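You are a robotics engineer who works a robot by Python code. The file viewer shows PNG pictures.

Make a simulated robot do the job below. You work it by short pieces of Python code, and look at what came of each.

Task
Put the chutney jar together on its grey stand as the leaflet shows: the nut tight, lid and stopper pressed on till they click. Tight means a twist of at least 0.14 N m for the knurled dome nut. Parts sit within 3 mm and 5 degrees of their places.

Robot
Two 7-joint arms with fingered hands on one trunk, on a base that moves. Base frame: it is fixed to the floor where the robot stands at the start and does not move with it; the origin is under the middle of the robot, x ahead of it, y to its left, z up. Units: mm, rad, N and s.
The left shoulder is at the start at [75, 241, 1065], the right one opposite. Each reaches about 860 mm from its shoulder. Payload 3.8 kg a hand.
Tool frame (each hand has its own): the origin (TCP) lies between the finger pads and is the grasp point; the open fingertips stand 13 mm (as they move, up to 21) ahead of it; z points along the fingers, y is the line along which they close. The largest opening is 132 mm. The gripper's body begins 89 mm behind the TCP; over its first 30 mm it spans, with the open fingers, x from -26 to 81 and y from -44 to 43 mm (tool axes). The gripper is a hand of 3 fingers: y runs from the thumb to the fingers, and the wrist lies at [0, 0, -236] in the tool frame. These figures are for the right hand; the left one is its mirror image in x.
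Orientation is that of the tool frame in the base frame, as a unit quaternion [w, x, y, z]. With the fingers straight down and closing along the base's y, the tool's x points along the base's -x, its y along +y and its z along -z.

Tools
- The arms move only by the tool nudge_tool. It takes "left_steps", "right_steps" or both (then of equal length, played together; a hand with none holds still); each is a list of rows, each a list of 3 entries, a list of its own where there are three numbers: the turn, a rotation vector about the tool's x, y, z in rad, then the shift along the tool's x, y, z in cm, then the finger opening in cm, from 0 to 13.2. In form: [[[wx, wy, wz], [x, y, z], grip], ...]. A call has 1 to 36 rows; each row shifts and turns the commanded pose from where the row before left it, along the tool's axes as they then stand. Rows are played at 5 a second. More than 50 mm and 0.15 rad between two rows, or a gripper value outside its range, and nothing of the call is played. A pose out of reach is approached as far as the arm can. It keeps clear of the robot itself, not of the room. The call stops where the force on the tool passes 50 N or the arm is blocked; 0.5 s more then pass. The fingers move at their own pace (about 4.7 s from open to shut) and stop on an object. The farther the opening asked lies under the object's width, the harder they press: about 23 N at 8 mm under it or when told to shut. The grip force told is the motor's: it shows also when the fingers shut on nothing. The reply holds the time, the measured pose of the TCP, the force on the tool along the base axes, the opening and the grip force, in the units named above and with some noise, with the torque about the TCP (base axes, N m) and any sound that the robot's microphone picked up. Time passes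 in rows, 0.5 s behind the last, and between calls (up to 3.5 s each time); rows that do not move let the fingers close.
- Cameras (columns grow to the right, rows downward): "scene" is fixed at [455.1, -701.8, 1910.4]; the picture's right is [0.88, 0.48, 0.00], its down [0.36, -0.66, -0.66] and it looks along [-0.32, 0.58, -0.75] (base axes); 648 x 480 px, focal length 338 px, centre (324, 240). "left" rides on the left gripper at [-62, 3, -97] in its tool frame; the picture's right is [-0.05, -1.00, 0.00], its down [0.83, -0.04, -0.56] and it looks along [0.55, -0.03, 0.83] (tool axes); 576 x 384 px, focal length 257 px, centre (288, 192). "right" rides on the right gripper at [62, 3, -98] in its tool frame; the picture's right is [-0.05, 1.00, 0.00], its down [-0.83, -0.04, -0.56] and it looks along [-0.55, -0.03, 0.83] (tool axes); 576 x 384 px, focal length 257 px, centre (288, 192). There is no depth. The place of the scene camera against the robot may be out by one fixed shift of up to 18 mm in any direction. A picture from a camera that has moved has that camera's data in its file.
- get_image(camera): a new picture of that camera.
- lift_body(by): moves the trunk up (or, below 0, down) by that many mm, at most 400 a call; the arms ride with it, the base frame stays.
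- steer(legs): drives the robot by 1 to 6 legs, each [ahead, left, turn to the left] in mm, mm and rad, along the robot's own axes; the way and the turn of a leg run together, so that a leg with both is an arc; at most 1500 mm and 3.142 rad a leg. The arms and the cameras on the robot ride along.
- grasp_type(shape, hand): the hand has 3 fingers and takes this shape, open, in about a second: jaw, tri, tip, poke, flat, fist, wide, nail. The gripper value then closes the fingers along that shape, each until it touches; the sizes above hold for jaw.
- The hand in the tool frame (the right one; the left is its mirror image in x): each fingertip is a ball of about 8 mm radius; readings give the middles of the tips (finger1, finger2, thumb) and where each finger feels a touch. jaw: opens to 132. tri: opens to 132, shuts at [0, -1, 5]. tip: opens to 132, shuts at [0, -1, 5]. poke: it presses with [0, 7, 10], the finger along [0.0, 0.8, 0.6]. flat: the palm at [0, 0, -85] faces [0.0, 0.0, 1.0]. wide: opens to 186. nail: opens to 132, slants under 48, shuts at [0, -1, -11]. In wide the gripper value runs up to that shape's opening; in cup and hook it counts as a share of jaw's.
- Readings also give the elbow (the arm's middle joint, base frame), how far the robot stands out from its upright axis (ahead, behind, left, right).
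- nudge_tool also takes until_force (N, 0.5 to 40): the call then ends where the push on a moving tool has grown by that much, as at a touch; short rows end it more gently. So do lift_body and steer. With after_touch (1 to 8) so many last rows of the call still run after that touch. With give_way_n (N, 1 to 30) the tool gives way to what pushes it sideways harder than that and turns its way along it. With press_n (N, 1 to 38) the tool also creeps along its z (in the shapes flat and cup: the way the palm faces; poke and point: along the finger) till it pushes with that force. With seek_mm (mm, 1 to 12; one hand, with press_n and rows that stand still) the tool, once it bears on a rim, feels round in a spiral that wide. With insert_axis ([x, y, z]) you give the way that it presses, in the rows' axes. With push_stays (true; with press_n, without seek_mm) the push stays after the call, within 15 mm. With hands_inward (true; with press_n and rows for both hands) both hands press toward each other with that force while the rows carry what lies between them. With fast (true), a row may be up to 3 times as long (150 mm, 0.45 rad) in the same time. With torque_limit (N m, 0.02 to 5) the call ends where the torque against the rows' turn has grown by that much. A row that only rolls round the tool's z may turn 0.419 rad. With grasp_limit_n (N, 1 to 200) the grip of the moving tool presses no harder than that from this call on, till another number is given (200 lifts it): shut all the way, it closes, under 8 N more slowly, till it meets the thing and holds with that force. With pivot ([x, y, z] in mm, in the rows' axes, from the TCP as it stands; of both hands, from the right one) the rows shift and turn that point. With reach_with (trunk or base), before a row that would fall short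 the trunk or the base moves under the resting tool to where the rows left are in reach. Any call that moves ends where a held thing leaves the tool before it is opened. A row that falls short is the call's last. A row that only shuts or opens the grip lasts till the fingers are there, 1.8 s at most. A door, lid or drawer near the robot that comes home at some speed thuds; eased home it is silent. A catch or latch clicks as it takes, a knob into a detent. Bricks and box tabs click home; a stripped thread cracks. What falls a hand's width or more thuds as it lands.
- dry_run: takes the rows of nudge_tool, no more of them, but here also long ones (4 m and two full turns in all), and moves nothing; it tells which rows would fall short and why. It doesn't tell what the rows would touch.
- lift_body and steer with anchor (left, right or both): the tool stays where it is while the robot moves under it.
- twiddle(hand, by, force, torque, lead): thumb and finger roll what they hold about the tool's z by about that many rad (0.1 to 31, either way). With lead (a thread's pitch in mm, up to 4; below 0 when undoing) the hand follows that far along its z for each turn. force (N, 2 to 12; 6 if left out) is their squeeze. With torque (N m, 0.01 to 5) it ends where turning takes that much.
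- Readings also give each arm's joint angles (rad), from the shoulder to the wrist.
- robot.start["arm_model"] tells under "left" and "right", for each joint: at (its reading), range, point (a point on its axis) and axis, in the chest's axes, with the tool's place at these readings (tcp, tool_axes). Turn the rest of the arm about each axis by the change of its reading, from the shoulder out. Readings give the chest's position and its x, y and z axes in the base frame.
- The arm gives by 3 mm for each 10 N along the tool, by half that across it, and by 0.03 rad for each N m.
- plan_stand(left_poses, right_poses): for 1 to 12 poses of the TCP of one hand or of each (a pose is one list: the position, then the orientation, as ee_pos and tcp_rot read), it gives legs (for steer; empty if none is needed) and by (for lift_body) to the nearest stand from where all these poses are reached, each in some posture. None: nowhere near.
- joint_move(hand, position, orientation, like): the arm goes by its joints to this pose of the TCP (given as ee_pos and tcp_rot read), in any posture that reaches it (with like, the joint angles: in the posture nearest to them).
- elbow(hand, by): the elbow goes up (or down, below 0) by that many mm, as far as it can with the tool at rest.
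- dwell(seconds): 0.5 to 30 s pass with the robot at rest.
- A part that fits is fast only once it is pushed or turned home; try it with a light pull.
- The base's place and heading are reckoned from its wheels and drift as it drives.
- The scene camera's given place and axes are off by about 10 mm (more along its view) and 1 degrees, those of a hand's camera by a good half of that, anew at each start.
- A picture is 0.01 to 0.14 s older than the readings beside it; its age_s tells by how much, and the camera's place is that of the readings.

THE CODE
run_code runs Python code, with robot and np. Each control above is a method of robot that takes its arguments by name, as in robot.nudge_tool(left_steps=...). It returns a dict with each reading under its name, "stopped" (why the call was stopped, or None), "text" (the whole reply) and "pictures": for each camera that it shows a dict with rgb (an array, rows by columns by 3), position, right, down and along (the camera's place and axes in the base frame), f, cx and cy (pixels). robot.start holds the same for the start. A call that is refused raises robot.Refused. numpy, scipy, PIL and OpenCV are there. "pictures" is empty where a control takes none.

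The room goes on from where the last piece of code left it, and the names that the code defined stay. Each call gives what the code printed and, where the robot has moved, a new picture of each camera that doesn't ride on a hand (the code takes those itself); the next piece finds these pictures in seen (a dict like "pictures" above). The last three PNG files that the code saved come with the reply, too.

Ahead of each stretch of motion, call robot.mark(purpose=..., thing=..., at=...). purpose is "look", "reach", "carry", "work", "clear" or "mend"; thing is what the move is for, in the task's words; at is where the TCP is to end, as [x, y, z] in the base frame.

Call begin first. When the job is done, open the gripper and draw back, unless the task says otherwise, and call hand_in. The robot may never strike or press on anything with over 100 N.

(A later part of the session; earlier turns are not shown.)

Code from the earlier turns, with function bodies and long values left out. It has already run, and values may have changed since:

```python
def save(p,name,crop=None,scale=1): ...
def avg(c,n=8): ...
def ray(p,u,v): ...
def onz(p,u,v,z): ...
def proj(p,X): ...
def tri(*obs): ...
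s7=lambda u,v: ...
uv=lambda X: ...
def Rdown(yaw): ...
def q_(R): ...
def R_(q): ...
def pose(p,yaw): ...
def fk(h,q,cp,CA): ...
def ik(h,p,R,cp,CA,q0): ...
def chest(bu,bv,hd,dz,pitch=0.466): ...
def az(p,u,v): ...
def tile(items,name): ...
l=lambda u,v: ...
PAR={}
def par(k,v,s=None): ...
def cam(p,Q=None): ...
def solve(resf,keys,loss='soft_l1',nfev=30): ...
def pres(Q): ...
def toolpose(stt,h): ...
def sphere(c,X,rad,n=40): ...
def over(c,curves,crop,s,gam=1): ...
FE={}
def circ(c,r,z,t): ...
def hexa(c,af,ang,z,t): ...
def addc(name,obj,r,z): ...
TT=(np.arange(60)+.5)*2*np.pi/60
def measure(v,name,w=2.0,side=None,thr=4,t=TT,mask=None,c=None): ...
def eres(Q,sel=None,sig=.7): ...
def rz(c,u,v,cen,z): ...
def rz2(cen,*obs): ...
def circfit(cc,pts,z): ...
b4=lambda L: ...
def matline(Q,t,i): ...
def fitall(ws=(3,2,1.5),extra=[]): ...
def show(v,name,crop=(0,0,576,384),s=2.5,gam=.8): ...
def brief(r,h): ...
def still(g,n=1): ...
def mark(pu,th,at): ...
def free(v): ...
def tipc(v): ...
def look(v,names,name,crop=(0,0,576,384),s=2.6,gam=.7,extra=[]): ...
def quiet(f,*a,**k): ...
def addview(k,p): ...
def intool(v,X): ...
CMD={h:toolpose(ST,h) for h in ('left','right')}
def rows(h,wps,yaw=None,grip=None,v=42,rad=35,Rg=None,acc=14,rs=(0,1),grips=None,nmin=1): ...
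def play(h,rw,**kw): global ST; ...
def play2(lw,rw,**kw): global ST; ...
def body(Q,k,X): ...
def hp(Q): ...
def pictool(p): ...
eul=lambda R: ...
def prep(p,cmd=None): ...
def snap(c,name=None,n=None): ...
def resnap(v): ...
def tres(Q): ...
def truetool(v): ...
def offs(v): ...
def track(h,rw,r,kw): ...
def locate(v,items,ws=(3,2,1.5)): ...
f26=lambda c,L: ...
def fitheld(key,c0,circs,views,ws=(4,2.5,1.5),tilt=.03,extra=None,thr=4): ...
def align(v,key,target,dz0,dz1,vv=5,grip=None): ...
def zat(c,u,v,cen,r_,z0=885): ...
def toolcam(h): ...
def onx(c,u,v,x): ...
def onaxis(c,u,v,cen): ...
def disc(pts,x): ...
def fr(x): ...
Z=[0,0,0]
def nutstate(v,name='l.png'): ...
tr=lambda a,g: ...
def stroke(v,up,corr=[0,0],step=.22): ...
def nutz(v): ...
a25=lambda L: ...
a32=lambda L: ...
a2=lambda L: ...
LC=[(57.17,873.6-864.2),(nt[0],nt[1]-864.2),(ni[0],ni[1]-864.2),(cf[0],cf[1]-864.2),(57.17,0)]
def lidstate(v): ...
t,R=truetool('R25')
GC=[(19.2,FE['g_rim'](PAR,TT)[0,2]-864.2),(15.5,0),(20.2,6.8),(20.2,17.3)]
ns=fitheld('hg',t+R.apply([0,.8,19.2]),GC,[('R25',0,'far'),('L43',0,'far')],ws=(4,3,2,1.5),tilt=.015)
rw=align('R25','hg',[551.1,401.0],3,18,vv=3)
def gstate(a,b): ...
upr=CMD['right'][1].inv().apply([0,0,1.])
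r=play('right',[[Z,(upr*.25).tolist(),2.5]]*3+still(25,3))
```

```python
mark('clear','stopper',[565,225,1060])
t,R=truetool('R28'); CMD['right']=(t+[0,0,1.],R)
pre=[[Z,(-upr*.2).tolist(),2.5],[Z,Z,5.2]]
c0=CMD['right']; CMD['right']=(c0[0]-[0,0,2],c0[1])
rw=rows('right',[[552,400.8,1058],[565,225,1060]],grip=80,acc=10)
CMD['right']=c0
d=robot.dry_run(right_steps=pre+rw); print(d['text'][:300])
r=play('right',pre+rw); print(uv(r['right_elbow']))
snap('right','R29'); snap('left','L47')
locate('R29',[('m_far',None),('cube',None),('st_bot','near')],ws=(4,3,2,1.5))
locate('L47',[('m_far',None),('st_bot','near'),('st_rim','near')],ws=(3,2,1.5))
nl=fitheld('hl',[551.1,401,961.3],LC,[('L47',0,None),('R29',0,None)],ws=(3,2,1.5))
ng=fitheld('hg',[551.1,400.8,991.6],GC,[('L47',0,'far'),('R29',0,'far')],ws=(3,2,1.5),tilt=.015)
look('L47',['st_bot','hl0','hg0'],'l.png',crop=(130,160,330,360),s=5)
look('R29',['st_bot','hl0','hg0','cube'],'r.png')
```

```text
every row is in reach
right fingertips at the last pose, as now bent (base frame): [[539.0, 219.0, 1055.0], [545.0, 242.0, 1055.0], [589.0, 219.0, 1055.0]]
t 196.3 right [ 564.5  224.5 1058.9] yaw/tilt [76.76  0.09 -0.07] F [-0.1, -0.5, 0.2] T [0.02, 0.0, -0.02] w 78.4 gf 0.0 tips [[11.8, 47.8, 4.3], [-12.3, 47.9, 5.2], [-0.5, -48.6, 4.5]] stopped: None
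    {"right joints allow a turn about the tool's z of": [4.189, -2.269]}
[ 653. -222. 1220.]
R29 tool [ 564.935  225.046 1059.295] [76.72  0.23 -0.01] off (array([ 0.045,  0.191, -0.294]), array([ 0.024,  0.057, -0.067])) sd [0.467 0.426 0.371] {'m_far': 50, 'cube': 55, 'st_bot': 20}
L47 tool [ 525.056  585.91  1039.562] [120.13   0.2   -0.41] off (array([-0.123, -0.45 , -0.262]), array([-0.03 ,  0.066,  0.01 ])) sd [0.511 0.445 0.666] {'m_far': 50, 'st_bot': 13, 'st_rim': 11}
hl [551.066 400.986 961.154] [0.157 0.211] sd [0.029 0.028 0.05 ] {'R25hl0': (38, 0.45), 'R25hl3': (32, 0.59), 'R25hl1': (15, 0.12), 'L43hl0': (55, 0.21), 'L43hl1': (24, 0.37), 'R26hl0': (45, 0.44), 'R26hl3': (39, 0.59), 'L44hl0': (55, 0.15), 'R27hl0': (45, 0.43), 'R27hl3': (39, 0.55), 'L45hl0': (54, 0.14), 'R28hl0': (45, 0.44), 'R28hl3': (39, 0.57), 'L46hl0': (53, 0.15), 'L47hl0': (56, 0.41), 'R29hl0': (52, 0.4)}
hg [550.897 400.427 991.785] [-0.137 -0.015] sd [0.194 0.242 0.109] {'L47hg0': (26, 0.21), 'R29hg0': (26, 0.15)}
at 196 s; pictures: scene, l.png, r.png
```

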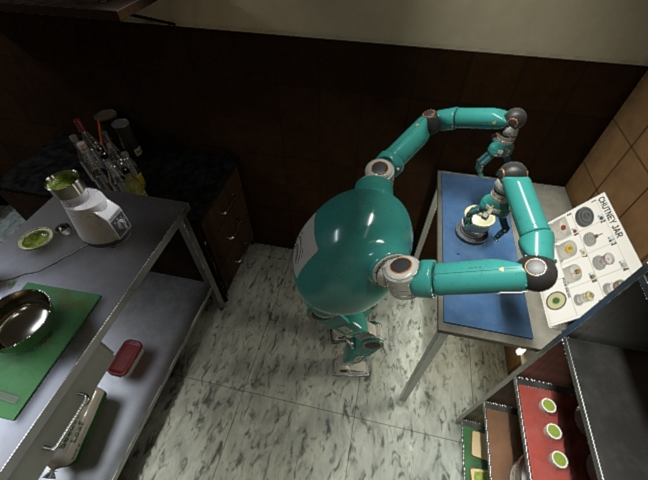

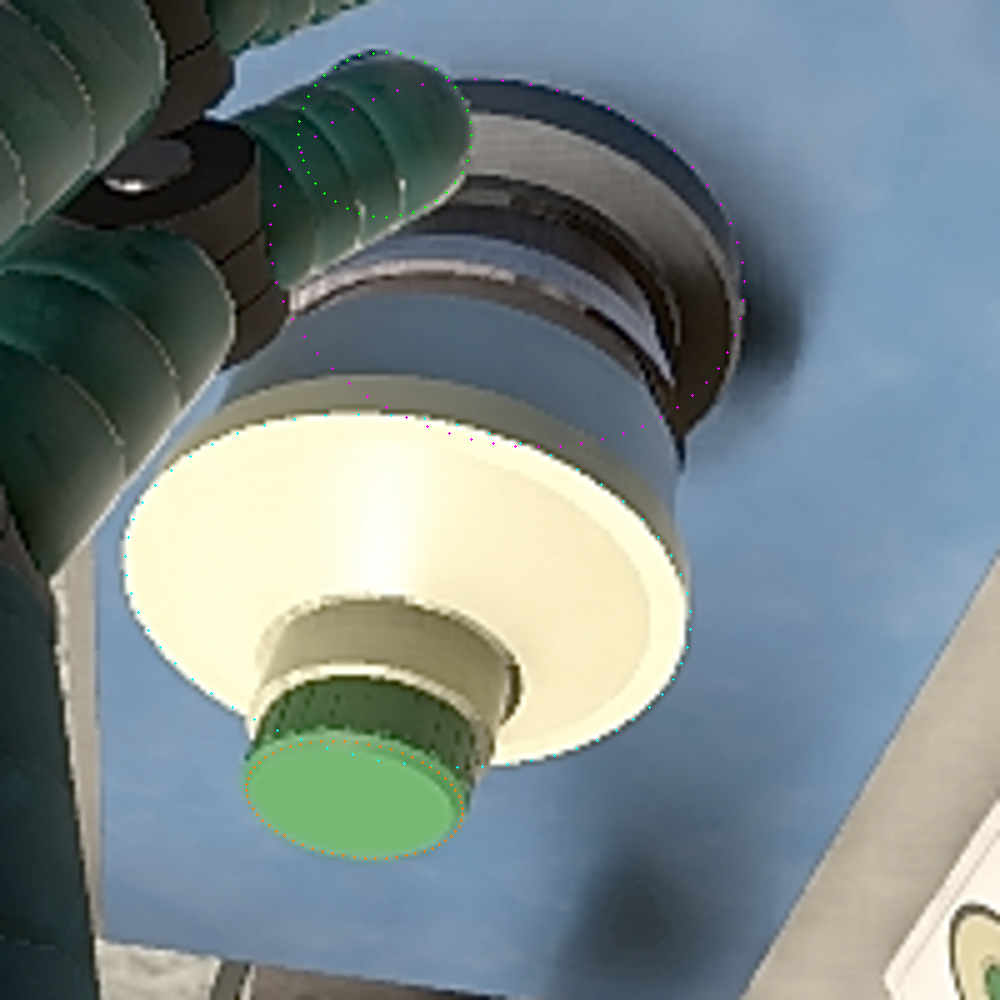

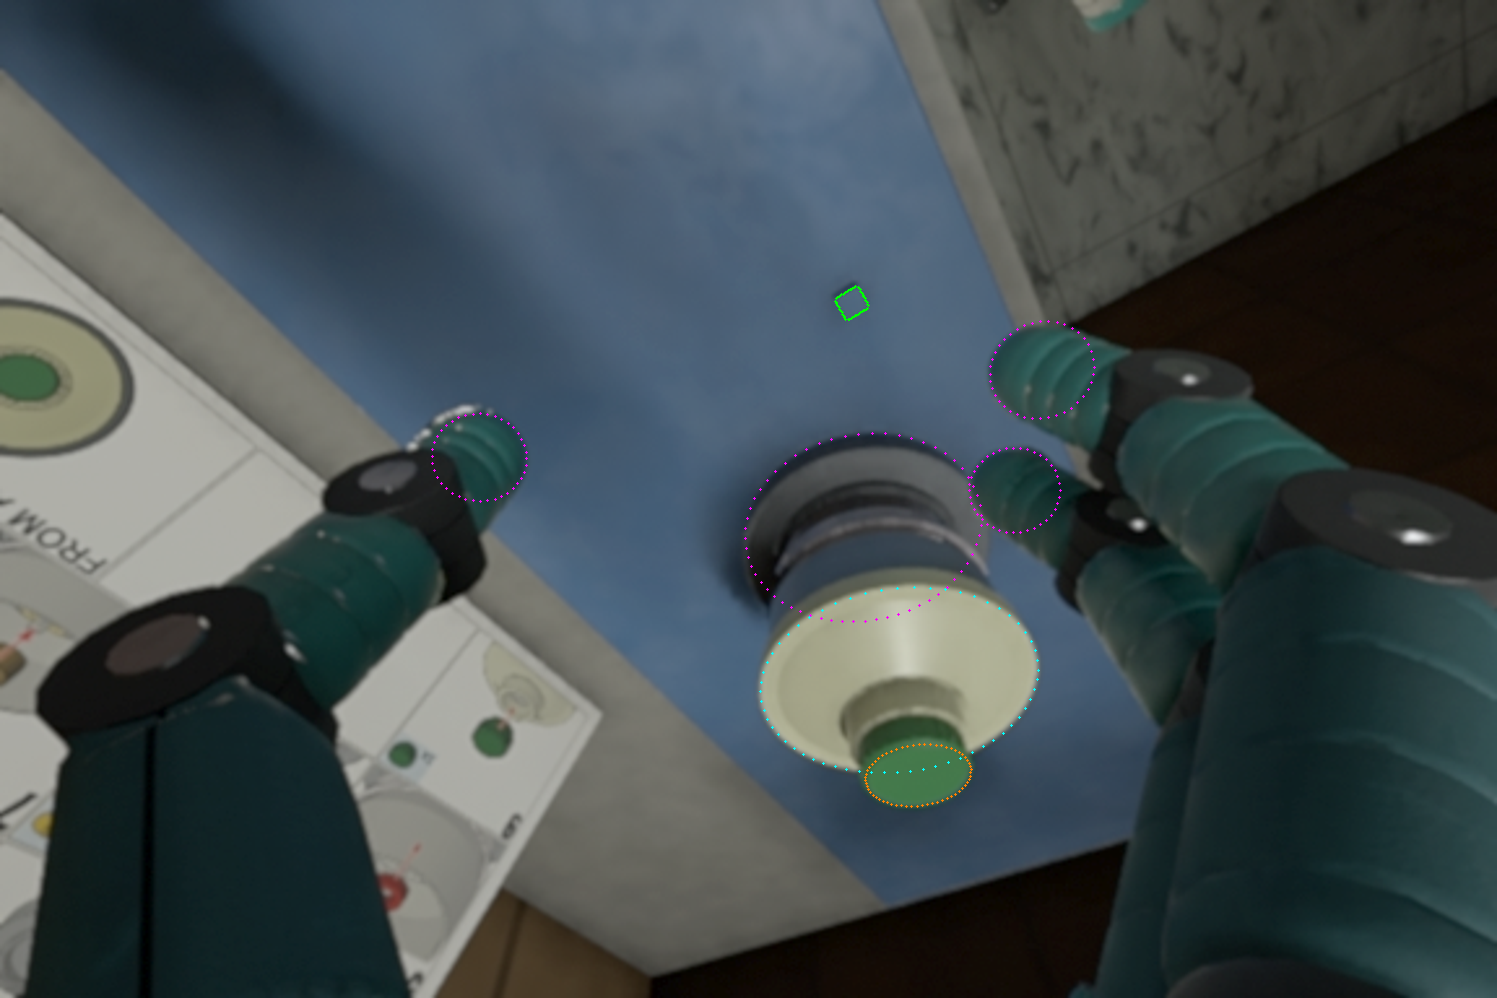

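Request:
hand_in()

```text
Handed in.
```

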